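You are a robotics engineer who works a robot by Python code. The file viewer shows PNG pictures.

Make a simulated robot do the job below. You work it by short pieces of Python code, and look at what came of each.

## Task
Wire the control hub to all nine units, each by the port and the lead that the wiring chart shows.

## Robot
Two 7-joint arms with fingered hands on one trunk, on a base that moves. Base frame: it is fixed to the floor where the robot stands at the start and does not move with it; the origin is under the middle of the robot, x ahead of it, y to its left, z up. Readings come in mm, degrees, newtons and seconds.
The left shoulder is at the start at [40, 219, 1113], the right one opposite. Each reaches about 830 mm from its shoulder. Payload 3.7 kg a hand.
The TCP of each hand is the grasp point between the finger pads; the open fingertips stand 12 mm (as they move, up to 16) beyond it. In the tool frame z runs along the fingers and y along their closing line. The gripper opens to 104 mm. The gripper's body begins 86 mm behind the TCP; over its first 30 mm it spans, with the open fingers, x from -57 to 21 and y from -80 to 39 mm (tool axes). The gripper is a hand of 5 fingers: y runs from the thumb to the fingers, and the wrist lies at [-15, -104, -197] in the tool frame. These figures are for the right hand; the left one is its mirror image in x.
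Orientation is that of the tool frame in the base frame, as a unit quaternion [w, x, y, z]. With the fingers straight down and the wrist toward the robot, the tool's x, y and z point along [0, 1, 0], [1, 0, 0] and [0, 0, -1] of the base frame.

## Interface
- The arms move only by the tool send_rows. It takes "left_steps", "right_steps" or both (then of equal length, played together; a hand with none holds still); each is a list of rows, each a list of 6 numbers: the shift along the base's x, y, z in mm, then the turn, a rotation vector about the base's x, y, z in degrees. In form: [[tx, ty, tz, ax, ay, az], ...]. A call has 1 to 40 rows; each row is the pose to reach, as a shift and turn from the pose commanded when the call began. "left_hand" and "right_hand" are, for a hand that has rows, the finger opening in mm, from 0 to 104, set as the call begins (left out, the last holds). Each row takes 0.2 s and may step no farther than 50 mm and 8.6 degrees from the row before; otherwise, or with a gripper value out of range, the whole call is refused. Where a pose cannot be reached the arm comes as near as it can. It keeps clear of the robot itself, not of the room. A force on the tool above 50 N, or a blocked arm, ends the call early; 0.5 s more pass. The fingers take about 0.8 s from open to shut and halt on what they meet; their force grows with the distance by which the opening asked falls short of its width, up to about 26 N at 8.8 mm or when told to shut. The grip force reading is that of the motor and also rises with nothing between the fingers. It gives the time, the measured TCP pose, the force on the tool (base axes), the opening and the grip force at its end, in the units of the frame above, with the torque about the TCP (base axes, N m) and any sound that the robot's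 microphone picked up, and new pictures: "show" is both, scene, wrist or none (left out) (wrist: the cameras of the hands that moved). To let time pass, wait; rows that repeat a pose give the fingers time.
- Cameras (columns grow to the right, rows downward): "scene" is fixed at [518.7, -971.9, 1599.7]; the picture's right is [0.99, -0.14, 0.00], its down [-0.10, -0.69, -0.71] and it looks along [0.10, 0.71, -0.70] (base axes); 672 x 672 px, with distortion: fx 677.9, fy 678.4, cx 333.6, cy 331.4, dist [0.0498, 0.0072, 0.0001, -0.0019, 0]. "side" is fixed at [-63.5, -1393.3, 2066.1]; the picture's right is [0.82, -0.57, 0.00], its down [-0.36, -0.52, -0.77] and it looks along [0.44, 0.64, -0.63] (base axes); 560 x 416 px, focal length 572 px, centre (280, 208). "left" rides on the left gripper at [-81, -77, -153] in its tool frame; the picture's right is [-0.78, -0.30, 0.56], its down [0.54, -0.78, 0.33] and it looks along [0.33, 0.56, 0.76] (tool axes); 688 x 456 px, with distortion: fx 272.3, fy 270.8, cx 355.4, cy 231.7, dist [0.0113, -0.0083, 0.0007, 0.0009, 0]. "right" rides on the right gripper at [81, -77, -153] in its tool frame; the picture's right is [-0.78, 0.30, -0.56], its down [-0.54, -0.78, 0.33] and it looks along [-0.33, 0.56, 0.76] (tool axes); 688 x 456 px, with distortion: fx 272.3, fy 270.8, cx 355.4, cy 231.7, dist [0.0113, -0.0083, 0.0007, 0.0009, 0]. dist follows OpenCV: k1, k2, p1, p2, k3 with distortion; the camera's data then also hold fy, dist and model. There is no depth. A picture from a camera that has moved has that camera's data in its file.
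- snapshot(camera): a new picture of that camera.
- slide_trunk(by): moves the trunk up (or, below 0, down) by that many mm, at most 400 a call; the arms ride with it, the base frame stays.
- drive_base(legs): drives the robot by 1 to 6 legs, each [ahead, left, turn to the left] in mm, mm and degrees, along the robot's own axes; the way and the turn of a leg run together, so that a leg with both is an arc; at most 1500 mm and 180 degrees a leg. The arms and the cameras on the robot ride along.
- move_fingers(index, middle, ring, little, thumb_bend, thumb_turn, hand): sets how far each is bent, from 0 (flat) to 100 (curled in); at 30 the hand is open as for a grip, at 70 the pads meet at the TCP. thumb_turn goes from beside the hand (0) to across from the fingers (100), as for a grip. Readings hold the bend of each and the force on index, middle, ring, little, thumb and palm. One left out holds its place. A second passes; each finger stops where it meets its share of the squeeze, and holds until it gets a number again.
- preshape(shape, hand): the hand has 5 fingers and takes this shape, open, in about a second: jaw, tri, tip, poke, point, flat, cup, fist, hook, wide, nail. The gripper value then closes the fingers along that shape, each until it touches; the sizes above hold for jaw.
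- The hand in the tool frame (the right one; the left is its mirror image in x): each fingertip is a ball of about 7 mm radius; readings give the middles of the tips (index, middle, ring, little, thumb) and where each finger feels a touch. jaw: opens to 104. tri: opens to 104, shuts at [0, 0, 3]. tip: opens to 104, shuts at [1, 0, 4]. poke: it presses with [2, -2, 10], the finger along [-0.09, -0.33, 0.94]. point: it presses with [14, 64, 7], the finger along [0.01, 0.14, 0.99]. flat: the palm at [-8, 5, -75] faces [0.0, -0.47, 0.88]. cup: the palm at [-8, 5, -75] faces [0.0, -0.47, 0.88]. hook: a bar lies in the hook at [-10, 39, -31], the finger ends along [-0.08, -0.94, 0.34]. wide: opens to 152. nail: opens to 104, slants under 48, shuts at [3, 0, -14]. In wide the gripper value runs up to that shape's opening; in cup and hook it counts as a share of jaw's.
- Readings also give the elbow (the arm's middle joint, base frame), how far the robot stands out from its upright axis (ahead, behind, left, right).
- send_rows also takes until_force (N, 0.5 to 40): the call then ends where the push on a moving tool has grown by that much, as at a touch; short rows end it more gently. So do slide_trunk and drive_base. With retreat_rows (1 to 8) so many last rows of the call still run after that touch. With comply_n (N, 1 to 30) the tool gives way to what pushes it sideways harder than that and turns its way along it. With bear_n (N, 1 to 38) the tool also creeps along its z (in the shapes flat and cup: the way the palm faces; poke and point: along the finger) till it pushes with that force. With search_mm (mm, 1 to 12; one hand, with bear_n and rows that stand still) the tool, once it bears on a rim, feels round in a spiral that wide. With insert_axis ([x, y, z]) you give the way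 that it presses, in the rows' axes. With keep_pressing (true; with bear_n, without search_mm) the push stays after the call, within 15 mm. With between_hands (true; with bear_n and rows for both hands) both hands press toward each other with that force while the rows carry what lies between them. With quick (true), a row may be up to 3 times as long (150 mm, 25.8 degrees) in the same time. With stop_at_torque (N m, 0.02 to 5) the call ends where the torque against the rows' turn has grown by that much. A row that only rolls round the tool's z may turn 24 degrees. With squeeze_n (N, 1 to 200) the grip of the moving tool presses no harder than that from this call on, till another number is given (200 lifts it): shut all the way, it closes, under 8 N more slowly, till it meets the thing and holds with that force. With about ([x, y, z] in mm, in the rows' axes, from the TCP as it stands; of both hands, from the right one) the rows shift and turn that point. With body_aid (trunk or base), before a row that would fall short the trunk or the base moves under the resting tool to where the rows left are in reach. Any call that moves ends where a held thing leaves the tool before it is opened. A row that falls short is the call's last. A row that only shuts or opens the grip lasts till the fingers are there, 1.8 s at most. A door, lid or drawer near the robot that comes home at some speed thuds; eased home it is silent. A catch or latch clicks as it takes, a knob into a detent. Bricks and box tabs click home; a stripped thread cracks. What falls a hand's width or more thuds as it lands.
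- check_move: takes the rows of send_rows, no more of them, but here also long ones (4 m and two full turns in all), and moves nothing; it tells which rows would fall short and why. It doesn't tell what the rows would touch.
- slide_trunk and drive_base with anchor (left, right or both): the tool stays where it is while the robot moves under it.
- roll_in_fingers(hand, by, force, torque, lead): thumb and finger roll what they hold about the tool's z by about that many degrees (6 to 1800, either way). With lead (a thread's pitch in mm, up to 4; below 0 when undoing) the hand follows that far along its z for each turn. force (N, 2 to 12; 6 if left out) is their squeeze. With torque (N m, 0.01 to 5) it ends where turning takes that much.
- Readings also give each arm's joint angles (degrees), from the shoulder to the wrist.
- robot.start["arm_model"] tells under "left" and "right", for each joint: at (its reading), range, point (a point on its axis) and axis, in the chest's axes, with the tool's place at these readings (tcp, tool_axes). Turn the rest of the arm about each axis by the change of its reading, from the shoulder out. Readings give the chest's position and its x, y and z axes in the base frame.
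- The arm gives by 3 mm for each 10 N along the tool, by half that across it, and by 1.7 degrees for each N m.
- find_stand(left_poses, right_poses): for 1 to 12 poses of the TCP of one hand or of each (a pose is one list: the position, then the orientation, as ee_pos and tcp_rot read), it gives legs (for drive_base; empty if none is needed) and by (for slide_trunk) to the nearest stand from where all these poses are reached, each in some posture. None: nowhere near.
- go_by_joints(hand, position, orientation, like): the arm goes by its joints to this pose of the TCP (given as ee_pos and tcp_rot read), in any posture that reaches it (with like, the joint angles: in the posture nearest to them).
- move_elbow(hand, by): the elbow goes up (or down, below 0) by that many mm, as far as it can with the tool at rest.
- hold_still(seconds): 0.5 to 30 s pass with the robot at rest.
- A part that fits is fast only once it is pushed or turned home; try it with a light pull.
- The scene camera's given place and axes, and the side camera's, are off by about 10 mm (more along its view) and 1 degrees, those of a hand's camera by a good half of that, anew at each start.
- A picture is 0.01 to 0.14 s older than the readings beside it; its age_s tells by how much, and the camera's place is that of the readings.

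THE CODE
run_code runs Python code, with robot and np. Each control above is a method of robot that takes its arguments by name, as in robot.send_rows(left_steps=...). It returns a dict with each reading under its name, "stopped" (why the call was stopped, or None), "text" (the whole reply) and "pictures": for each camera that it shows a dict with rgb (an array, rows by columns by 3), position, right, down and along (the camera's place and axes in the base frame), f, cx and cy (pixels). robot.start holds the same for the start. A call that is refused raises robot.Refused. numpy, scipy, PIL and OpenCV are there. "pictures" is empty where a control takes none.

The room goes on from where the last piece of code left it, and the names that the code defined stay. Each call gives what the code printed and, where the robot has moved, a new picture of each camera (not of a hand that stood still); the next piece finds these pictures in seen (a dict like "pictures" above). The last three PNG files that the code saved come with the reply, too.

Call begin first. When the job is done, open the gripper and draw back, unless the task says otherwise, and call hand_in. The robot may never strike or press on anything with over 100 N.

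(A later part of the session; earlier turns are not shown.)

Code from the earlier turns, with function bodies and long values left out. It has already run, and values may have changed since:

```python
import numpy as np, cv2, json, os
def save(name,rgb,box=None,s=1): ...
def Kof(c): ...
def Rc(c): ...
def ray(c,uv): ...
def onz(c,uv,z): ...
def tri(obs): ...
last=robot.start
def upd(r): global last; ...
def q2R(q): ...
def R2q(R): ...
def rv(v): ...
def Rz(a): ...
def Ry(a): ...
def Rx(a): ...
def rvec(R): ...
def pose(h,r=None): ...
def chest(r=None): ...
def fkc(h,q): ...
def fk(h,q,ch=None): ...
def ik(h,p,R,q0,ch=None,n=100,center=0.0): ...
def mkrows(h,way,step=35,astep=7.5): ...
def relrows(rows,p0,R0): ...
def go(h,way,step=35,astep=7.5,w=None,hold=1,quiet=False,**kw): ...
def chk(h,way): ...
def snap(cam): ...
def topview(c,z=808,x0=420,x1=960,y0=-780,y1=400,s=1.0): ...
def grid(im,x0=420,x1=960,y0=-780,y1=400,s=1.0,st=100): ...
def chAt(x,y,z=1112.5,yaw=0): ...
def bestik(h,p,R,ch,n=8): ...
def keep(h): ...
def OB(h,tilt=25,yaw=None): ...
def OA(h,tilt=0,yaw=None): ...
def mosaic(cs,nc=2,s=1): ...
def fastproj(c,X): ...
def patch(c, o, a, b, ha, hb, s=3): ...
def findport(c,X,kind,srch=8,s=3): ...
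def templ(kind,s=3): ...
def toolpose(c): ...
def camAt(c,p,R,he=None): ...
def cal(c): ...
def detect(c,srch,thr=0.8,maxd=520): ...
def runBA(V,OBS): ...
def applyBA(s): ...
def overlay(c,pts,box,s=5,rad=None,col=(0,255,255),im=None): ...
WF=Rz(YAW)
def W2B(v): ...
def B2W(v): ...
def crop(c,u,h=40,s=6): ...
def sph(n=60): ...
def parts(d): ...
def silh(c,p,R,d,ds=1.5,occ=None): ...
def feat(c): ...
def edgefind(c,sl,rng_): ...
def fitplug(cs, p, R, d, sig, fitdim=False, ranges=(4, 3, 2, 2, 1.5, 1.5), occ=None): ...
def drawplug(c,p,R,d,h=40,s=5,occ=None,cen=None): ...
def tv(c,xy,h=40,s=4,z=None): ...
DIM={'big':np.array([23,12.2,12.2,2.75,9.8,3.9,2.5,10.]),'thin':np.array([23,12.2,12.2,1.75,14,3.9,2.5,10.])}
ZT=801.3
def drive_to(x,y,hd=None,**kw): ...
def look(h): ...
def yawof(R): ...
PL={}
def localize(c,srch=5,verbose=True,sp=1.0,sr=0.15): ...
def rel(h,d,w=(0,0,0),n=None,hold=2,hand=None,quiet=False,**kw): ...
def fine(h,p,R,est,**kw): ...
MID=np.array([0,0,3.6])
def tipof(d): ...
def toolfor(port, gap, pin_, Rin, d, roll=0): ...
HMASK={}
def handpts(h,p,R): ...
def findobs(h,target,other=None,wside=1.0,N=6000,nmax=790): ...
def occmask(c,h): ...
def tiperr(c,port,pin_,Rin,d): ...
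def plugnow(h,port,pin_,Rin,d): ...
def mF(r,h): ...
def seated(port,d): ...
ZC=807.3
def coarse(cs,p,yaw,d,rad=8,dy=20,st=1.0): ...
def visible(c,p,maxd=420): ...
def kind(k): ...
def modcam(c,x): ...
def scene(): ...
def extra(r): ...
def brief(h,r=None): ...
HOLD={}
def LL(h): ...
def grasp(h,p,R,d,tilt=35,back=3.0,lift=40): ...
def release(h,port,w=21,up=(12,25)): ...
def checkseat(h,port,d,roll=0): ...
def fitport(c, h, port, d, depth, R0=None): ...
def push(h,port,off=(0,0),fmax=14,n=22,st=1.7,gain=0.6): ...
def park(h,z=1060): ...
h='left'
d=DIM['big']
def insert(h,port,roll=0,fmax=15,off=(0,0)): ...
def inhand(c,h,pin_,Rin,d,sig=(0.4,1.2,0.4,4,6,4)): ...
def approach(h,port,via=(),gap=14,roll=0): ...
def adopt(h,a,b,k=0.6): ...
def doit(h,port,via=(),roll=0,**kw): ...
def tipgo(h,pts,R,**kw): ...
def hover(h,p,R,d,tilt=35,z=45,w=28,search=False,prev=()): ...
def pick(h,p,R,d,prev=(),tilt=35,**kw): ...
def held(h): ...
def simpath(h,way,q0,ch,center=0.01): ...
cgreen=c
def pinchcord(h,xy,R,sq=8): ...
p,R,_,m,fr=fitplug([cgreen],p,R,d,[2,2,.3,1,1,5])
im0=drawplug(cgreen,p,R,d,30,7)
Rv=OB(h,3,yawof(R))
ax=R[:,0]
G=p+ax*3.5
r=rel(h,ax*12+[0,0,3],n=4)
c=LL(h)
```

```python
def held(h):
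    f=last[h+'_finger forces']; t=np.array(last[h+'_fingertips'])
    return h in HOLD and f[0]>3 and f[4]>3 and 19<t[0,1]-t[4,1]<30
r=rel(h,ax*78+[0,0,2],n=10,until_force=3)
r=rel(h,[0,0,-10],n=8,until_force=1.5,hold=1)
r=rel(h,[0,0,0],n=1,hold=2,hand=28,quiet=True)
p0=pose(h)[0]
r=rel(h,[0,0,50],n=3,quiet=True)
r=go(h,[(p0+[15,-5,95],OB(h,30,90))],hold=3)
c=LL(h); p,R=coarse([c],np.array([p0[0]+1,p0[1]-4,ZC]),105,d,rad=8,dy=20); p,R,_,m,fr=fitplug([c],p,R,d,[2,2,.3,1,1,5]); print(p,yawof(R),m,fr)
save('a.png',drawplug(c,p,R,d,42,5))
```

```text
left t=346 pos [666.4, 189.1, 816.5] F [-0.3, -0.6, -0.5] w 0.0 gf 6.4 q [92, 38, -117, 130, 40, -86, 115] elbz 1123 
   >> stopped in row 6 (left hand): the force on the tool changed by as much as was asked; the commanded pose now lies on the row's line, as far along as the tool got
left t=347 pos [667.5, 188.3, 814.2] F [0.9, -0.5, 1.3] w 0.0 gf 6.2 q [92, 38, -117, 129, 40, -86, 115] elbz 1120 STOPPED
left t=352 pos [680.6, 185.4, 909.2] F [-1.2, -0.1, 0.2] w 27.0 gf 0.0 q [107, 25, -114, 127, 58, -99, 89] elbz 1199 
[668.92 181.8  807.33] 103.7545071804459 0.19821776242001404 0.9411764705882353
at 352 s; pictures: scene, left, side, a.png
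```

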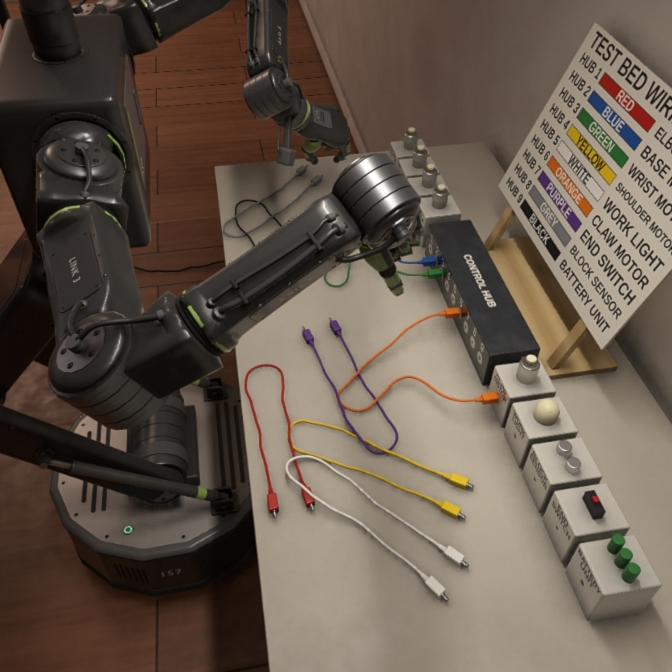

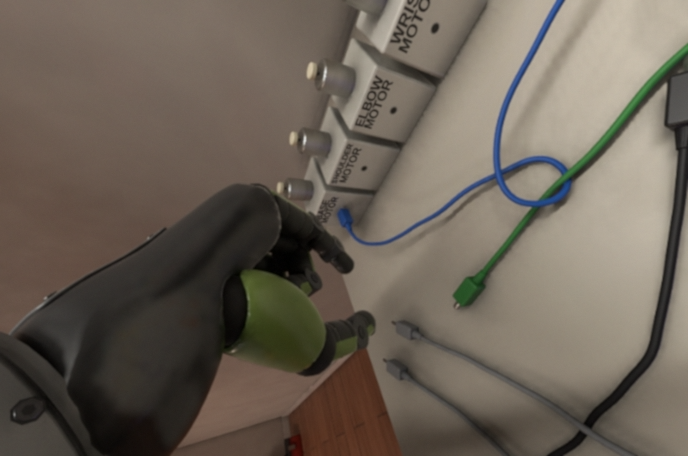

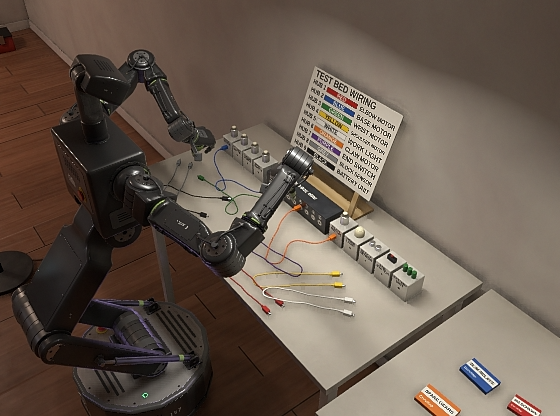

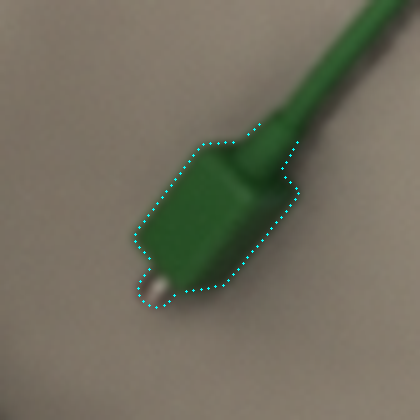

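```python
ims=pick(h,p,R,d,[c])
if held(h): ims+=doit(h,'wrist',[((735,180,870),OB(h,35,55)),((780,120,880),OB(h,35,15))])
save('a.png',mosaic(ims,3))
```

```text
left t=353 pos [670.6, 175.9, 852.9] F [0.3, 0.2, 0.1] w 27.0 gf 0.1 q [100, 13, -121, 115, 63, -104, 104] elbz 1169 
hover fit [668.85 181.8  807.26] 103.5 0.2 0.93
   >> stopped in row 6 (left hand): the force on the tool changed by as much as was asked; the commanded pose now lies on the row's line, as far along as the tool got
at grasp, off by [ 0.9  -1.62  0.42]
prior in hand [ 0.16 -0.7   6.66] w 7.6 [8.3, 0.0, 0.0, 0.1, 8.0, 0.0]
left t=360 pos [671.2, 177.9, 852.6] F [-0.2, -0.5, 0.5] w 7.6 gf 8.8 q [99, 14, -120, 116, 62, -105, 102] elbz 1168 
inhand shift [-0.04  0.06  0.01] turn [ 4.23 -0.32  1.58] fit 0.17 1.0
left t=365 pos [805.1, 58.2, 842.1] F [0.3, -0.8, -0.3] w 7.3 gf 9.6 q [104, 24, -131, 100, 36, -14, 24] elbz 1185 
inhand shift [-0.24  0.15 -0.35] turn [ 1.32 -2.87  2.6 ] fit 0.21 0.88
   >> heard: snap
[[ -2.5  -1.4   0.8   1.7   3.6   5.3   4.8   6.    6.1   7.1   8.2  10.7  11.9  12. ]
 [  0.1   0.2  -0.    0.2   0.8   0.2  -1.3  -1.2  -0.7  -1.    0.    0.6   0.3  -0.4]
 [  0.1   0.   -0.2   0.6   0.8   1.3   0.4  -0.1   0.2  -0.2   0.2  -0.1  -0.2  -0.4]
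 [ -0.3   0.2  -0.5  -1.   -1.8  -1.9  -2.7  -5.4  -6.4  -8.3  -9.2  -8.9  -8.9 -10.3]
 [  0.3   0.2  -0.1  -0.5   1.    0.8  -1.4  -1.5  -1.5  -0.6  -0.9   0.3   1.1   1.2]
 [  0.1  -0.2  -0.3  -0.3   0.1  -0.3  -0.4   0.3   0.5   0.7   0.9   1.3   1.7   2. ]]
snap
opened [-0.76 -0.85 -0.19] [0.1, 0.0, 0.0, 0.0, 0.1, 0.0]
left t=386 pos [792.2, 56.2, 891.2] F [-0.2, 0.5, 1.1] w 24.2 gf 0.0 q [116, 22, -137, 105, 42, -8, 25] elbz 1240 
seat wrist [-0.1  0.  -0. ] [1.96 2.73 0.13] 0.22 0.91
at 386 s; pictures: scene, left, side, a.png
```

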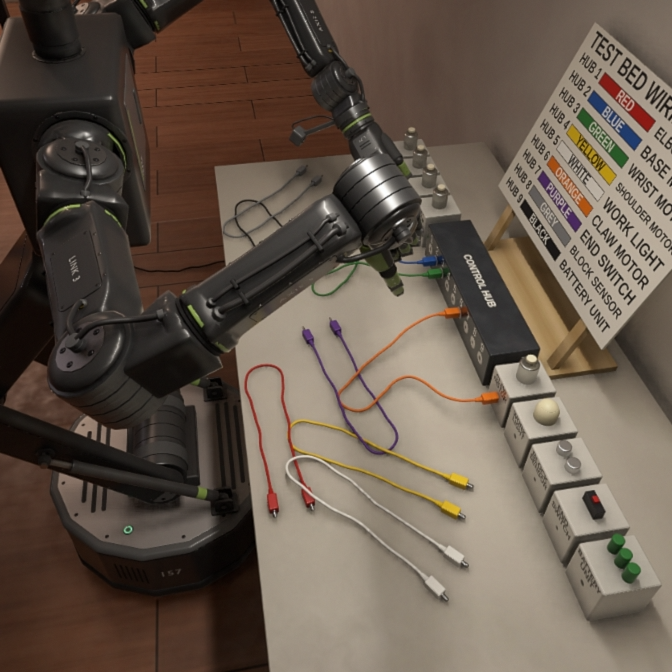

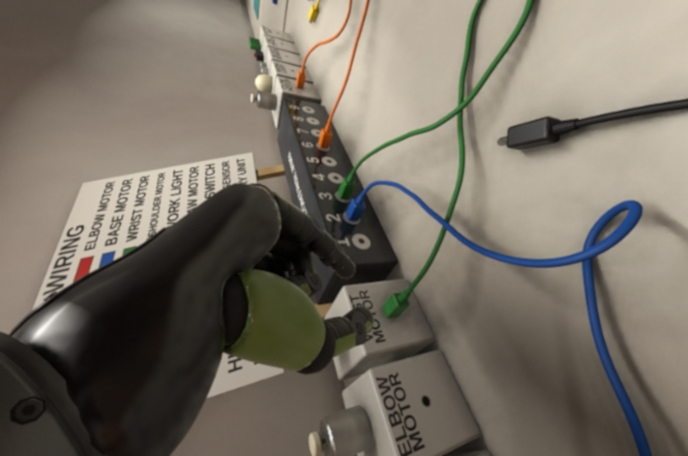

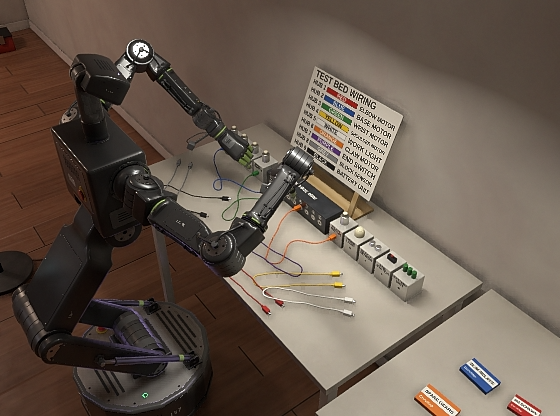

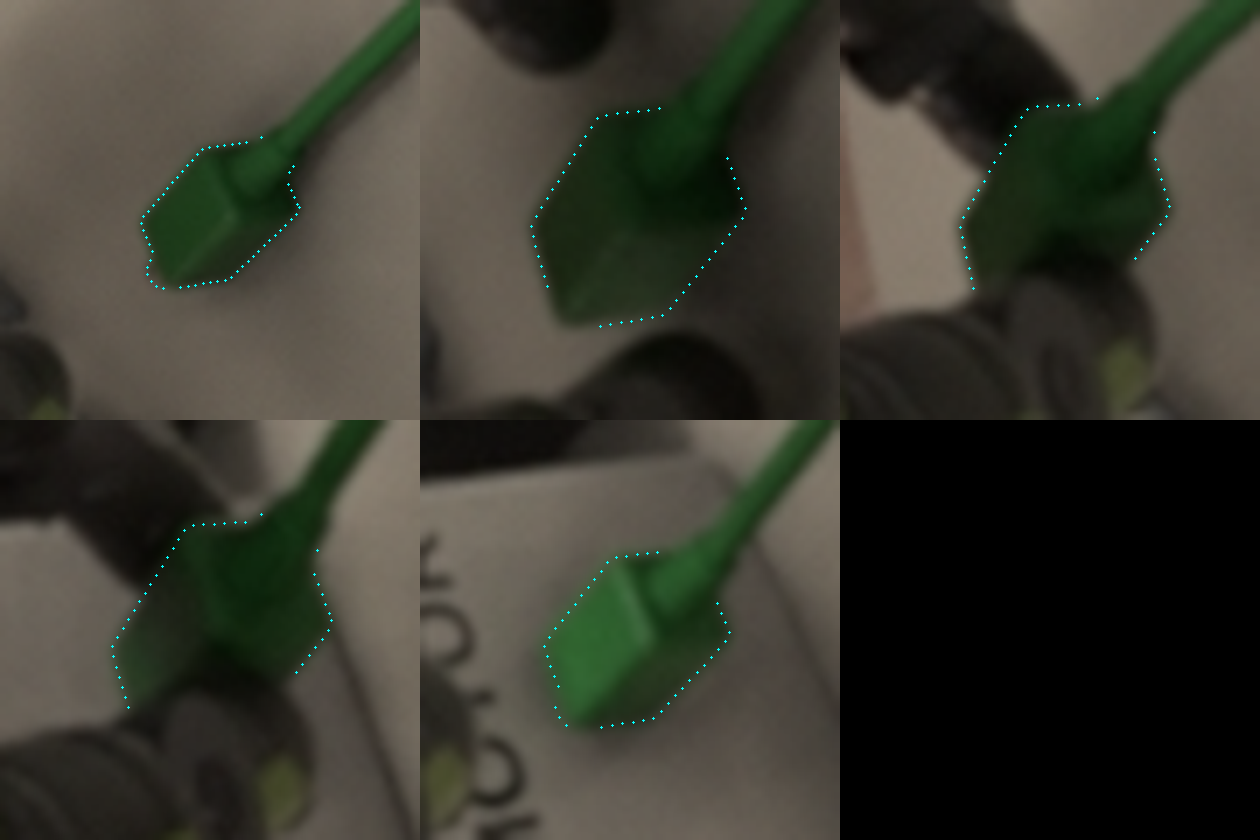

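```python
r=go('left',[((760,90,960),OB('left',30,20)),((700,250,1020),OB('left',20,30))])
r=upd(robot.move_elbow(hand='left',by=-100)); extra(r)
park('left')
cs=[]
for p,R in [((680,-200,1030),OB('right',10,-30)),((690,-430,1020),OB('right',10,-35))]:
    r=go('right',[(p,R)],hold=3); cs.append(LL('right'))
def maskhand(c):
    d=dict(c); d['rgb']=c['rgb']*(1-HMASK[c['hand']][...,None]); return d
cl=LL('left')
def merged(cs,x0=440,x1=880,y0=-720,y1=380,s=1.35,z=ZT+3):
    xs=np.arange(x1,x0,-1/s); ys=np.arange(y1,y0,-1/s); X,Y=np.meshgrid(xs,ys,indexing='ij')
    out=np.zeros(X.shape+(3,),np.uint8); best=np.full(X.shape,1e9)
    for c in cs:
        m=np.full(c['rgb'].shape,255,np.uint8); m[:2]=0;m[-2:]=0;m[:,:2]=0;m[:,-2:]=0
        if 'hand' in c: m*=(1-HMASK[c['hand']][...,None])
        dm=dict(c); dm['rgb']=m; ok=topview(dm,z,x0,x1,y0,y1,s)[...,0]>250; im=topview(c,z,x0,x1,y0,y1,s)
        o=c['position']; dist=np.sqrt((X-o[0])**2+(Y-o[1])**2+(z-o[2])**2); cost=dist**2/(o[2]-z)/c['f']
        u=ok&(cost<best); out[u]=im[u]; best[u]=cost[u]
    return grid(out,x0,x1,y0,y1,s,100)
save('a.png',merged(cs+[cl]))
```

```text
left t=388 pos [700.8, 249.5, 1020.5] F [-1.0, -0.6, 0.2] w 24.2 gf 0.1 q [133, 66, -122, 124, 95, -48, -10] elbz 1216 
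left t=392 pos [691.0, 393.4, 1056.6] F [0.3, -0.6, 0.1] w 24.2 gf 0.0 q [82, 77, -57, 96, 121, -86, -75] elbz 1126 
right t=394 pos [679.5, -198.6, 1031.7] F [-0.3, -0.3, -0.1] w 16.4 gf 0.0 q [73, 73, -49, 125, 96, -75, -9] elbz 1112 
right t=397 pos [692.3, -431.5, 1020.9] F [-0.7, 0.2, 0.0] w 16.4 gf 0.2 q [63, 93, -48, 95, 116, -74, -54] elbz 1143
at 397 s; pictures: scene, right, left, side, a.png
```

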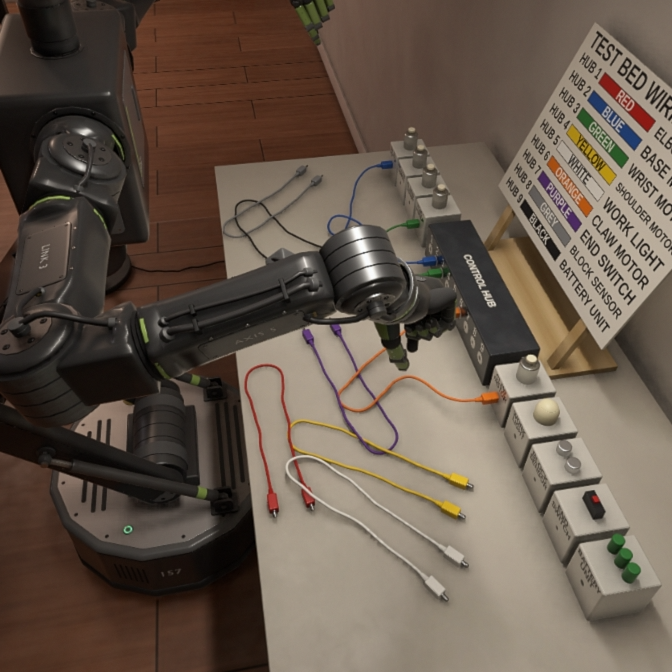

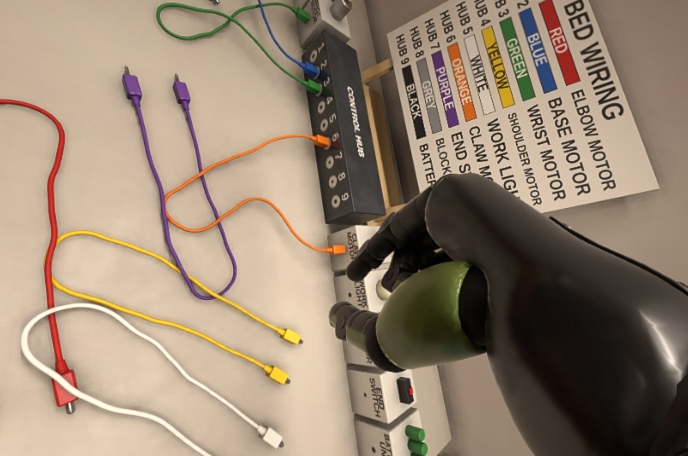

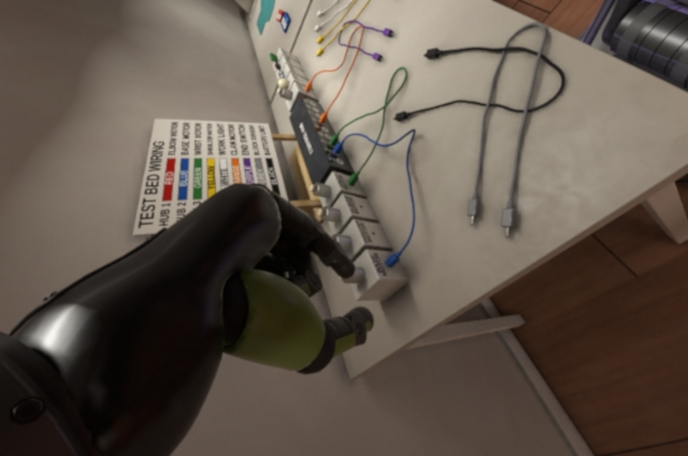

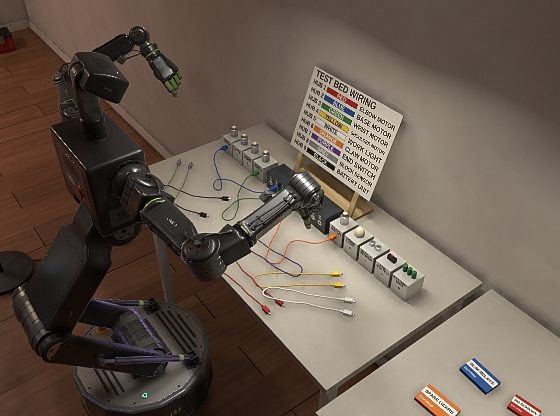

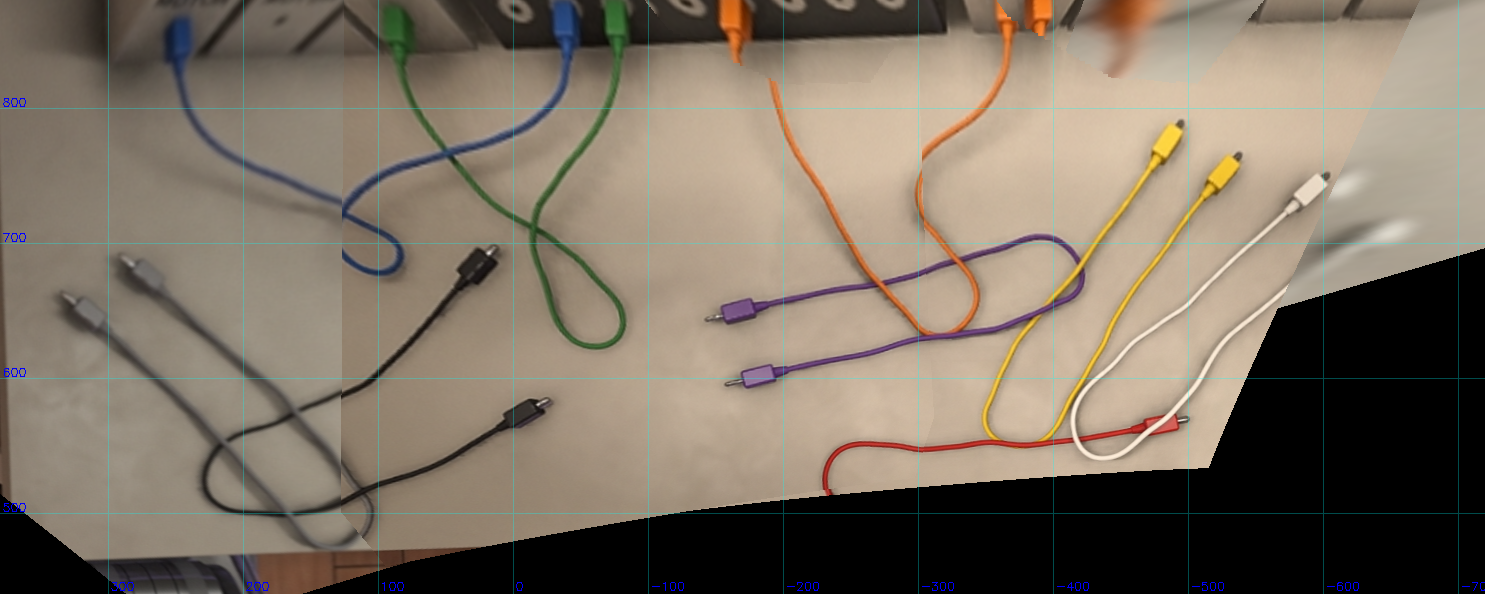

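```python
park('right')
drive_to(275,-200)
h='right'; d=DIM['big']; p,R=PL['yeA']
r=go(h,[(p+[-20,10,120],OB(h,30,yawof(R)-15))],w=28,hold=3)
c=LL(h); p,R,_,m,fr=fitplug([c],p,R,d,[2,2,.3,1,1,5]); print(p,yawof(R),m,fr)
ims=pick(h,p,R,d,[c]); save('a.png',np.hstack(ims)); print(held(h))
```

```text
right t=398 pos [691.8, -346.6, 1058.9] F [0.4, 0.5, 0.8] w 16.4 gf 0.1 q [67, 85, -42, 99, 122, -85, -75] elbz 1128 
base [274.2, -200.0, 2.1] None chest [274.7, -200.3, 1128.5]
right t=403 pos [752.3, -470.0, 926.7] F [0.0, -0.3, -0.6] w 28.8 gf 0.0 q [54, 70, -55, 129, 46, -69, 10] elbz 1069 
[ 771.38 -483.03  807.63] -33.73538110642378 0.13870269363519427 1.0
right t=404 pos [766.6, -483.7, 851.9] F [-0.4, 0.8, 0.1] w 28.8 gf 0.0 q [44, 74, -60, 122, 40, -43, -5] elbz 1061 
hover fit [ 771.7  -483.31  807.39] -34.3 0.18 0.93
   >> stopped in row 8 (right hand): the force on the tool changed by as much as was asked; the commanded pose now lies on the row's line, as far along as the tool got
at grasp, off by [-0.43 -0.89 -0.14]
prior in hand [-1.54 -0.7   6.9 ] w 8.9 [10.4, 0.0, 0.0, 0.0, 8.8, 0.1]
right t=412 pos [766.3, -480.4, 849.4] F [0.0, 0.5, -0.8] w 9.1 gf 8.7 q [43, 74, -59, 122, 39, -44, -4] elbz 1061 
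inhand shift [-0.22 -0.75 -0.09] turn [-2.8  -1.9  -0.91] fit 0.15 0.98
True
at 412 s; pictures: scene, right, left, side, a.png
```

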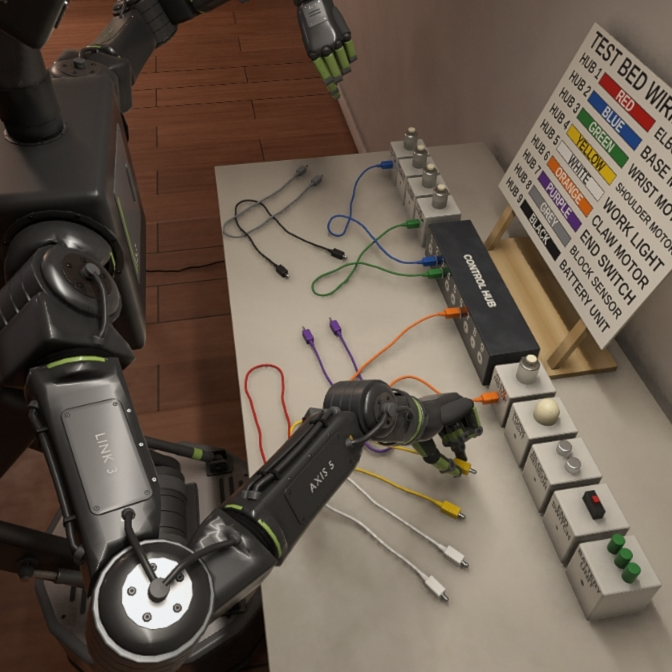

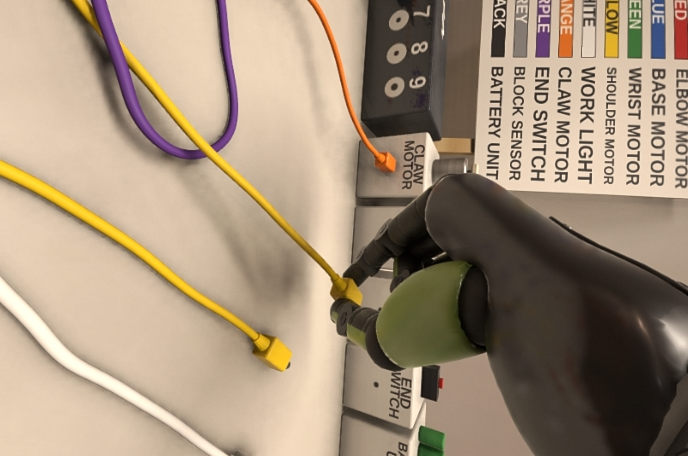

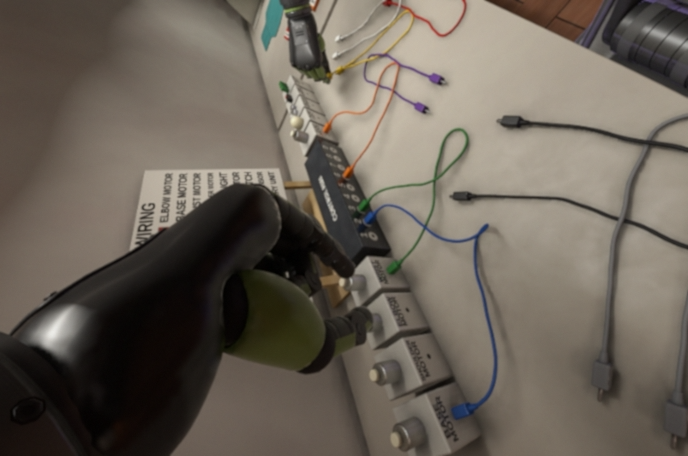

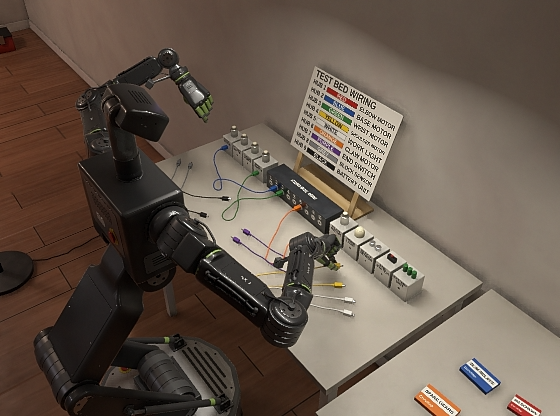

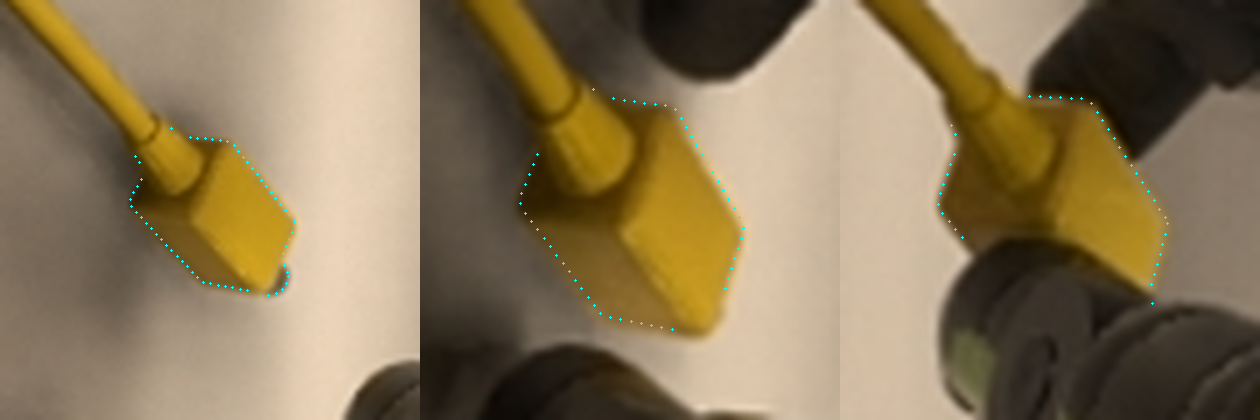

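```python
ims=doit(h,'h4',[((770,-420,880),OB(h,35,-10)),((765,-250,885),OB(h,35,10))],w=17); save('a.png',np.hstack(ims))
```

```text
right t=417 pos [807.6, -122.7, 841.5] F [-0.3, -0.3, -0.1] w 8.3 gf 9.1 q [60, 21, -72, 95, 48, -51, -30] elbz 980 
inhand shift [-0.22 -0.79  0.  ] turn [-3.56 -2.99 -0.59] fit 0.16 0.9
   >> heard: snap
[[ -1.3   0.2   1.5   2.9   3.8   5.1   5.7   6.5   6.9   9.5  10.7  11.5]
 [  0.4   0.2   0.3  -0.2  -0.4   0.1   0.7   0.7   0.5  -0.7  -0.4  -0.3]
 [  0.1  -0.5   0.5   0.    0.1  -0.5   0.6   0.7   0.2  -0.4   0.1   0.1]
 [ -0.3   0.3  -1.4  -2.2  -4.4  -5.8  -6.5  -8.  -10.2  -8.2  -8.7 -12.5]
 [ -0.4   0.    0.1  -0.2   1.4   1.3   1.    0.9   1.5   1.9   0.9   0. ]
 [ -0.4  -0.3  -0.3   0.1  -0.3   0.1  -0.1   0.5   0.5   0.7  -0.2  -0.6]]
snap
opened [ 0.08 -0.27  0.41] [0.8, 0.0, 0.0, 0.0, 0.0, 0.0]
right t=436 pos [797.0, -122.7, 892.8] F [-0.1, 0.4, -0.1] w 16.2 gf 0.0 q [64, 21, -69, 99, 53, -58, -28] elbz 1004 
seat h4 [-1.74 -0.88  0.03] [-12.18  -0.89   0.82] 0.43 0.64
at 437 s; pictures: scene, right, side, a.png
```

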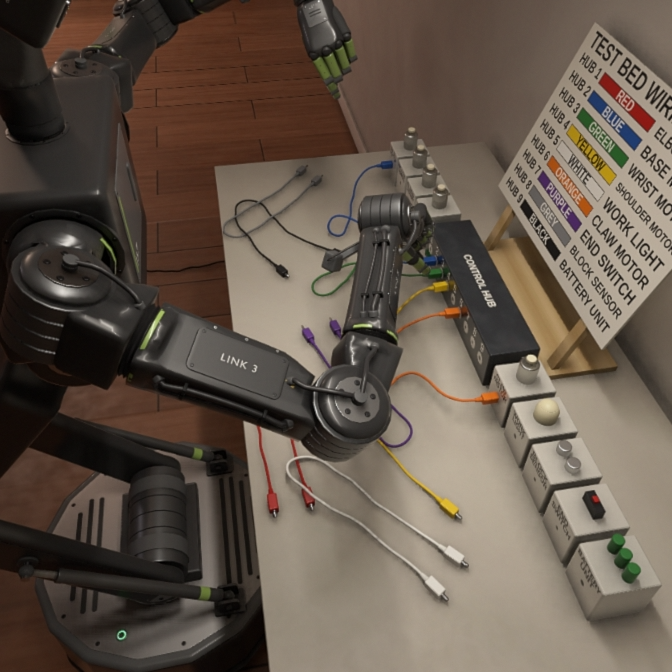

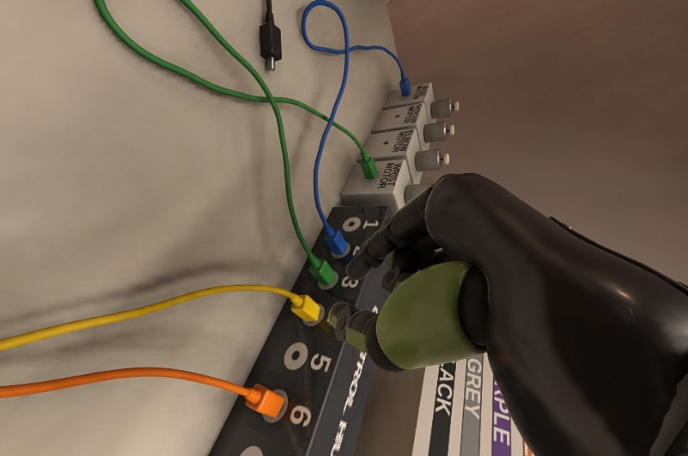

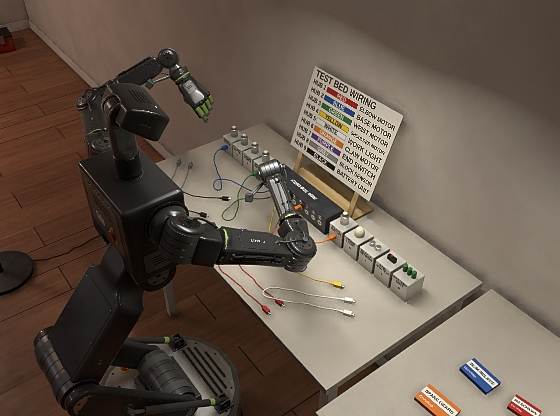

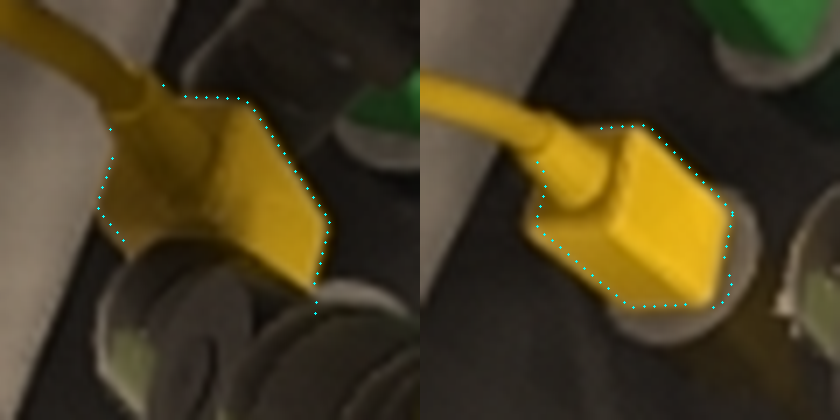

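```python
way=[(W2B([770,-190,940]),OB(h,25,10)),(W2B([790,-170,945]),OB(h,10,55))]
rr=chk(h,way)
if 'every row' in rr['text']:
    go(h,way,hold=3); c1,_=localize(look(h))
    go(h,[(W2B([790,-90,945]),OB(h,10,50))],hold=3); c2,_=localize(look(h))
    print(B2W(c1['position']),B2W(c2['position']))
    ims=[]
    for k in('h2','h3','h4','h6'):
        p,R=seated(k,d); cs=[c for c in (c1,c2) if visible(c,p)]
        if not cs: print(k,'hidden'); continue
        pw,Rw,_,m,fr=fitplug(cs,p,R,d,[3,.4,.4,12,2,2]); print('seat',k,B2W(pw-p),rvec(WF.T@Rw),round(m,2),round(fr,2))
        ims.append(drawplug(cs[-1],p,Rw,d,25,8))
    save('a.png',np.hstack(ims))
```

```text
every row is in reach
right fingertips at the last pose, as now bent (base frame): [[781.0, -133.0, 939.0], [798.0, -145.0, 991.0], [808.0, -135.0, 1003.0], [816.0, -128.0, 1010.0], [807.0, -152.0, 940.0]]
right t=439 pos [793.8, -141.9, 945.7] F [-0.6, -0.1, 0.1] w 16.2 gf 0.1 q [81, 2, -63, 45, 104, -100, -99] elbz 1089 
localize right 3 [-0.25  0.33 -0.05 -0.01  0.01 -0.03] res 0.15
right t=441 pos [790.8, -65.5, 941.4] F [-0.2, -0.1, -0.3] w 16.2 gf 0.0 q [88, -9, -79, 32, 117, -90, -99] elbz 1121 
localize right 2 [ 0.4   0.04  0.19  0.02 -0.02 -0.06] res 0.05
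[ 783.21 -289.58 1071.89] [ 772.87 -211.51 1068.39]
seat h2 [-0.51  0.07  0.17] [-2.13  0.   -0.38] 0.15 0.88
seat h3 [-0.36  0.04  0.09] [ 0.33  0.26 -0.38] 0.15 0.88
seat h4 [-1.12 -1.08  1.09] [-16.82  -1.37   1.79] 0.2 0.88
seat h6 [-1.23  0.1   2.29] [ 3.05 -1.81 -2.23] 0.26 0.79
at 441 s; pictures: scene, right, side, a.png
```

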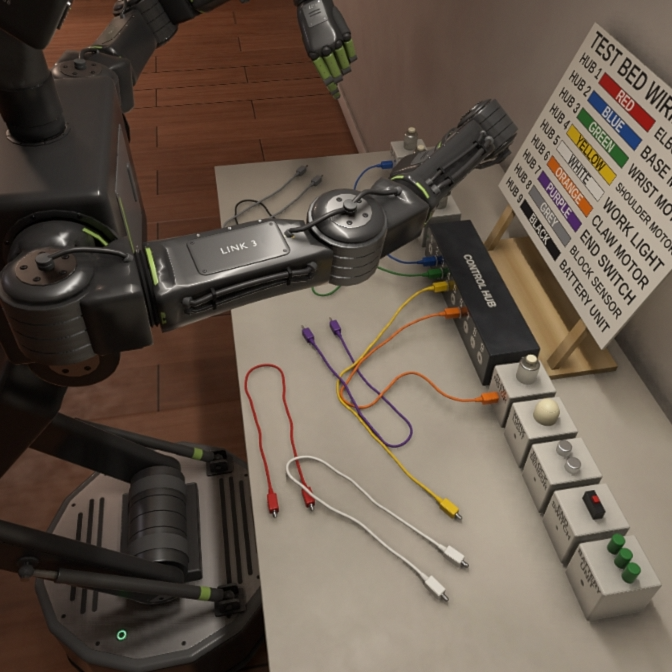

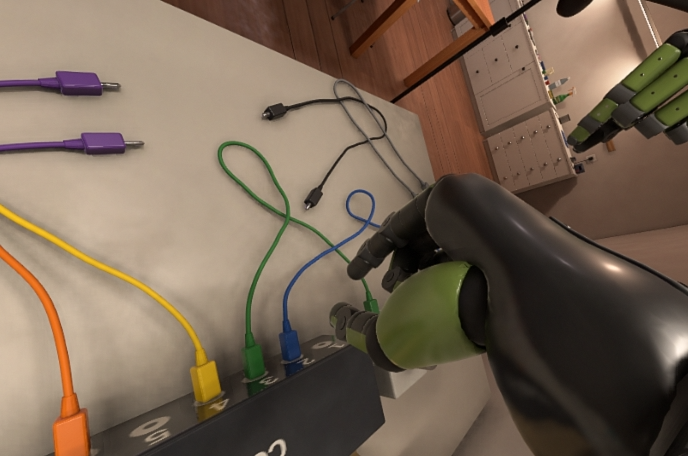

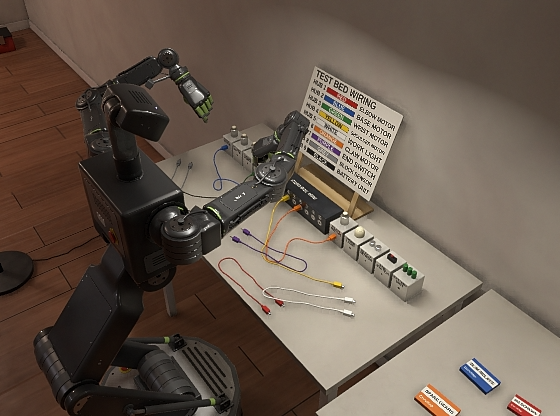

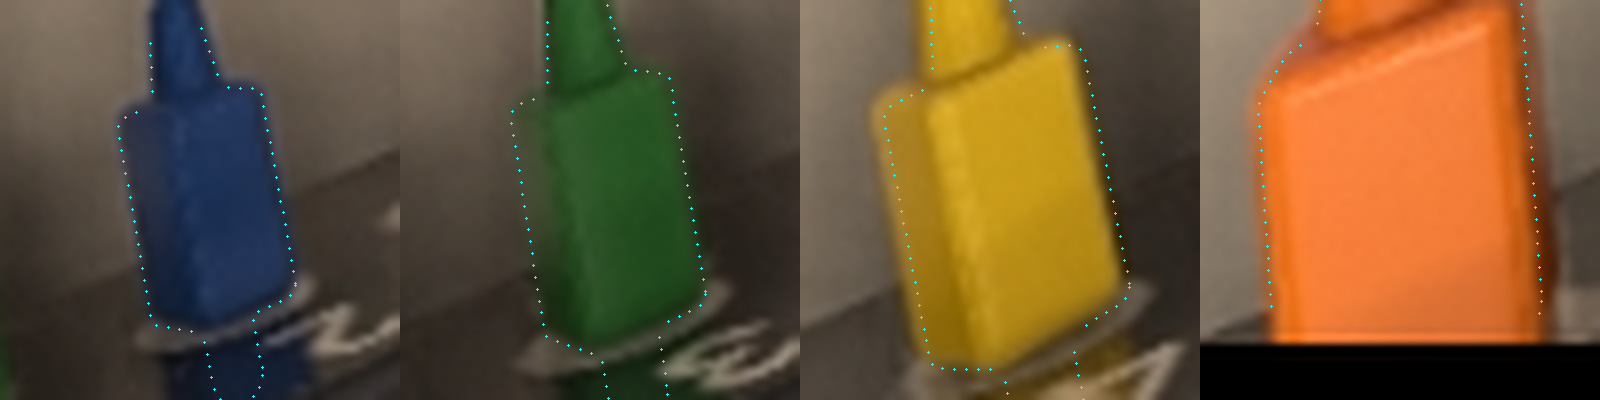

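```python
go(h,[(W2B([760,-170,970]),OB(h,20,10)),((720,-330,960),OB(h,5,-10))],hold=3); c1=LL(h)
save('a.png',grid(topview(c1,ZT+4,560,780,-500,-130,3.6),560,780,-500,-130,3.6,50))
```

```text
right t=444 pos [719.7, -328.4, 961.2] F [0.0, -1.0, -0.5] w 16.2 gf 0.1 q [95, 57, -89, 111, 106, -58, -28] elbz 1143
at 444 s; pictures: scene, right, side, a.png
```

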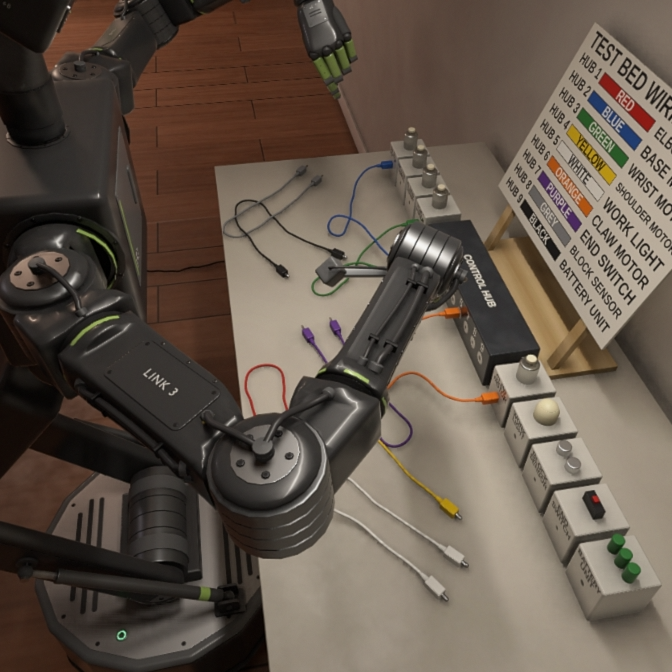

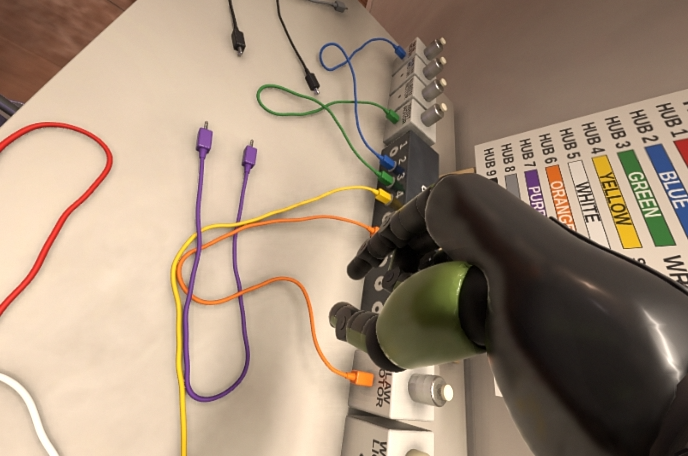

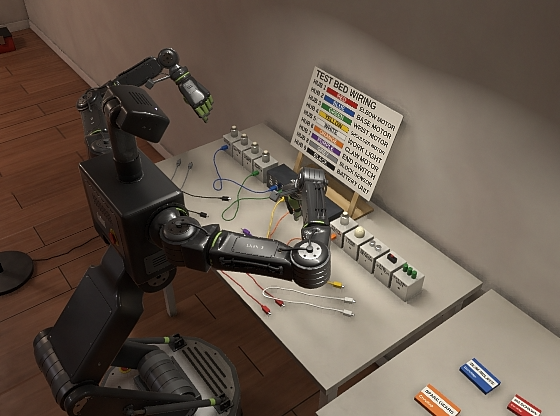

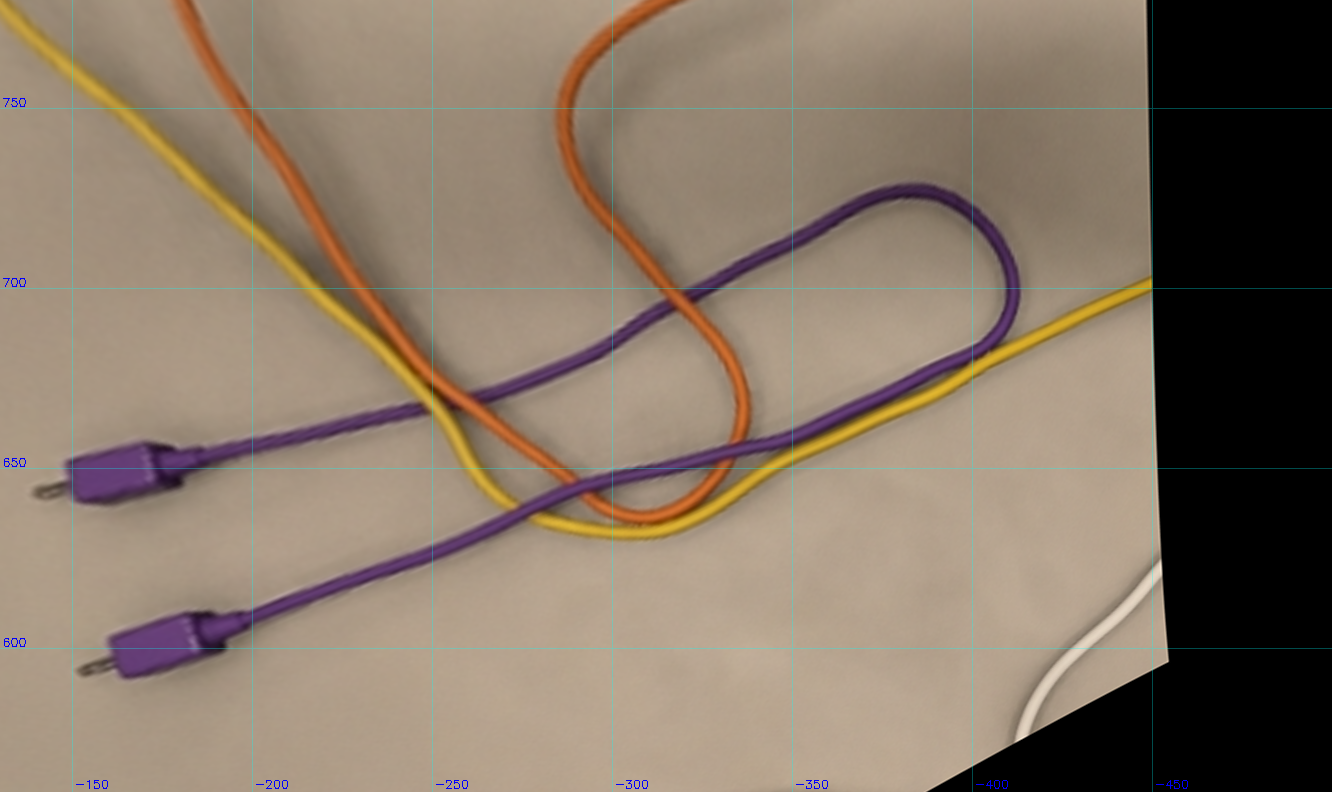

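```python
d=DIM['thin']
for k in('puA','puB'):
    p,R=coarse([c1],PL[k][0],105,d,rad=8,dy=12); p,R,_,m,fr=fitplug([c1],p,R,d,[2,2,.3,1,1,5]); print(k,p,yawof(R),m,fr); PL[k]=(p,R)
cpu=c1
park('right')
drive_to(270,-410)
h='left'; p,R=PL['puB']
way=[(p+[40,40,170],OB(h,25,70)),(p+[0,0,90],OB(h,35,yawof(R)))]
rr=chk(h,way+[(p+[0,0,5],OB(h,35,yawof(R)))])
if 'every row' in rr['text']:
    go(h,way,w=28); ims=pick(h,p,R,d,[cpu]); save('a.png',np.hstack(ims)); print(held(h))
```

```text
puA [ 648.33 -166.11  807.22] 103.13374029015898 0.10399650567406742 0.9787234042553191
puB [ 601.38 -178.08  807.49] 107.85167509695731 0.12483450722904982 1.0
right t=447 pos [694.8, -571.0, 1061.0] F [0.4, 0.5, 0.0] w 16.2 gf 0.0 q [97, 86, -74, 99, 125, -84, -77] elbz 1138 
base [269.6, -410.3, 2.3] None chest [271.2, -410.7, 1129.1]
left hand would fall short: row 6, 7, 8, 9, 10 (row 6: joint 4 at its end (1 is at the shoulder); short by 10.0 mm and 5.0 degrees; another posture of the arm reaches the last pose; with body_aid the robot looks for a place from which the rows are in reach)
left fingertips at the last pose, as now bent (base frame): [[618.0, -170.0, 809.0], [604.0, -198.0, 857.0], [598.0, -191.0, 873.0], [596.0, -186.0, 884.0], [583.0, -182.0, 810.0]]
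at 449 s; pictures: scene, right, left, side
```

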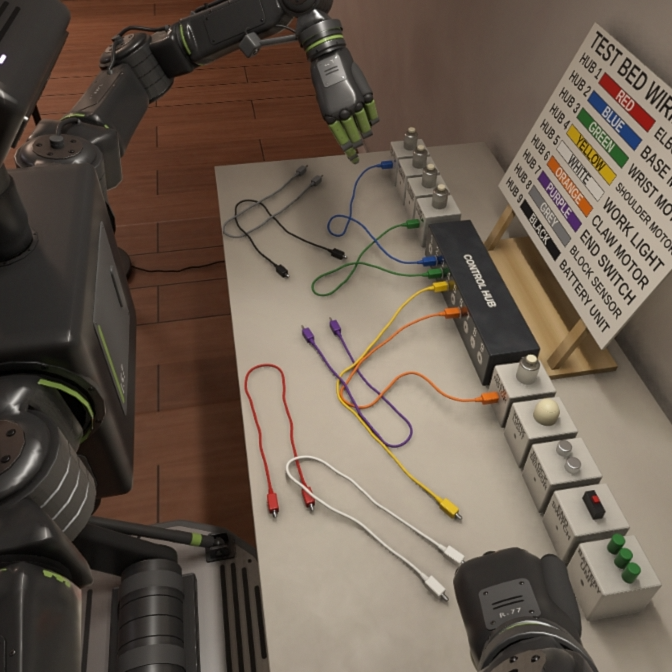

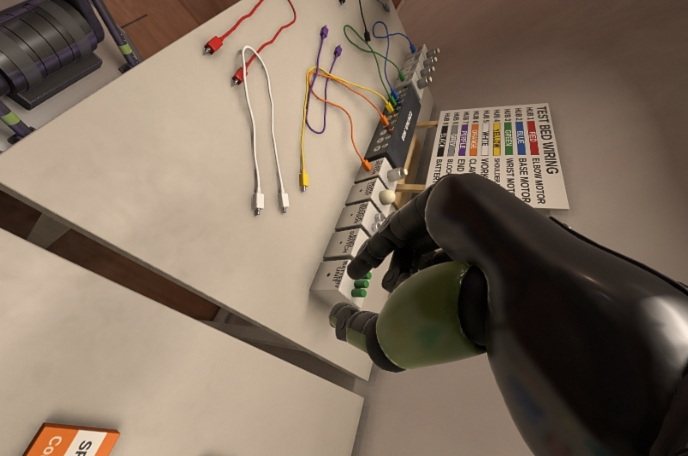

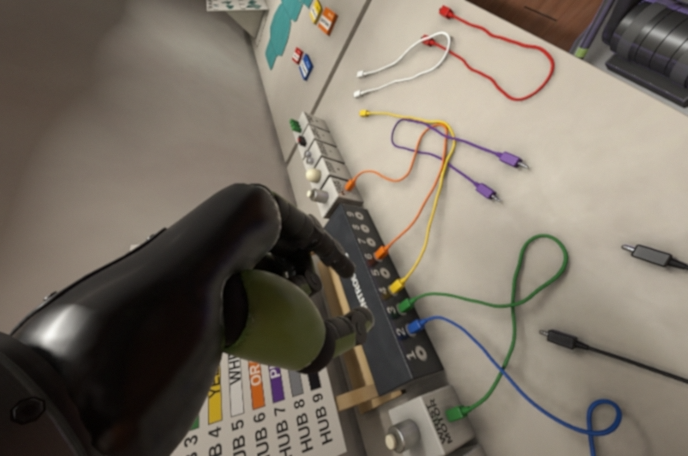

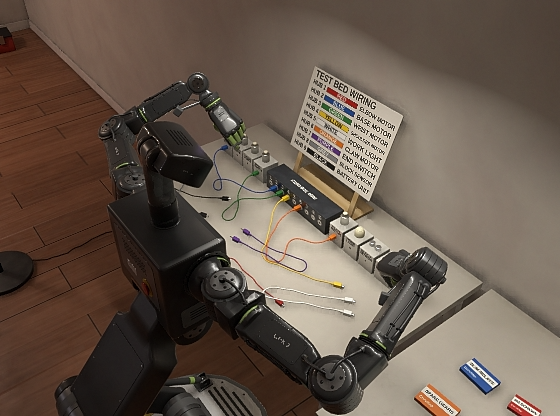

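```python
drive_to(170,-410)
rr=chk(h,way+[(p+[0,0,5],OB(h,35,yawof(R)))])
if 'every row' in rr['text']:
    go(h,way,w=28); ims=pick(h,p,R,d,[cpu]); save('a.png',np.hstack(ims)); print(held(h))
```

```text
base [174.9, -409.4, 2.0] None chest [172.8, -410.0, 1129.1]
every row is in reach
left fingertips at the last pose, as now bent (base frame): [[618.0, -171.0, 808.0], [604.0, -199.0, 856.0], [598.0, -191.0, 872.0], [596.0, -186.0, 883.0], [583.0, -182.0, 809.0]]
left t=454 pos [603.2, -176.8, 895.4] F [0.1, 0.5, -0.4] w 29.9 gf 0.0 q [89, 33, -102, 117, 49, -116, 83] elbz 1121 
left t=456 pos [599.9, -182.2, 852.4] F [-0.8, -0.8, -0.8] w 29.9 gf 0.0 q [90, 30, -112, 114, 49, -109, 90] elbz 1124 
hover fit [ 600.91 -175.71  804.54] 108.2 0.26 0.96
   >> stopped in row 8 (left hand): the force on the tool changed by as much as was asked; the commanded pose now lies on the row's line, as far along as the tool got
at grasp, off by [-1.12 -1.27  1.14]
prior in hand [ 0.83 -0.7  11.2 ] w 5.1 [24.5, 0.0, 0.0, 0.0, 19.9, 0.0]
left t=464 pos [604.2, -181.4, 851.8] F [0.2, 0.2, -0.1] w 5.3 gf 9.2 q [92, 29, -114, 114, 51, -106, 92] elbz 1132 
inhand shift [0.28 0.93 1.94] turn [ 9.83  0.61 -6.61] fit 0.1 0.89
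True
at 464 s; pictures: scene, right, left, side, a.png
```

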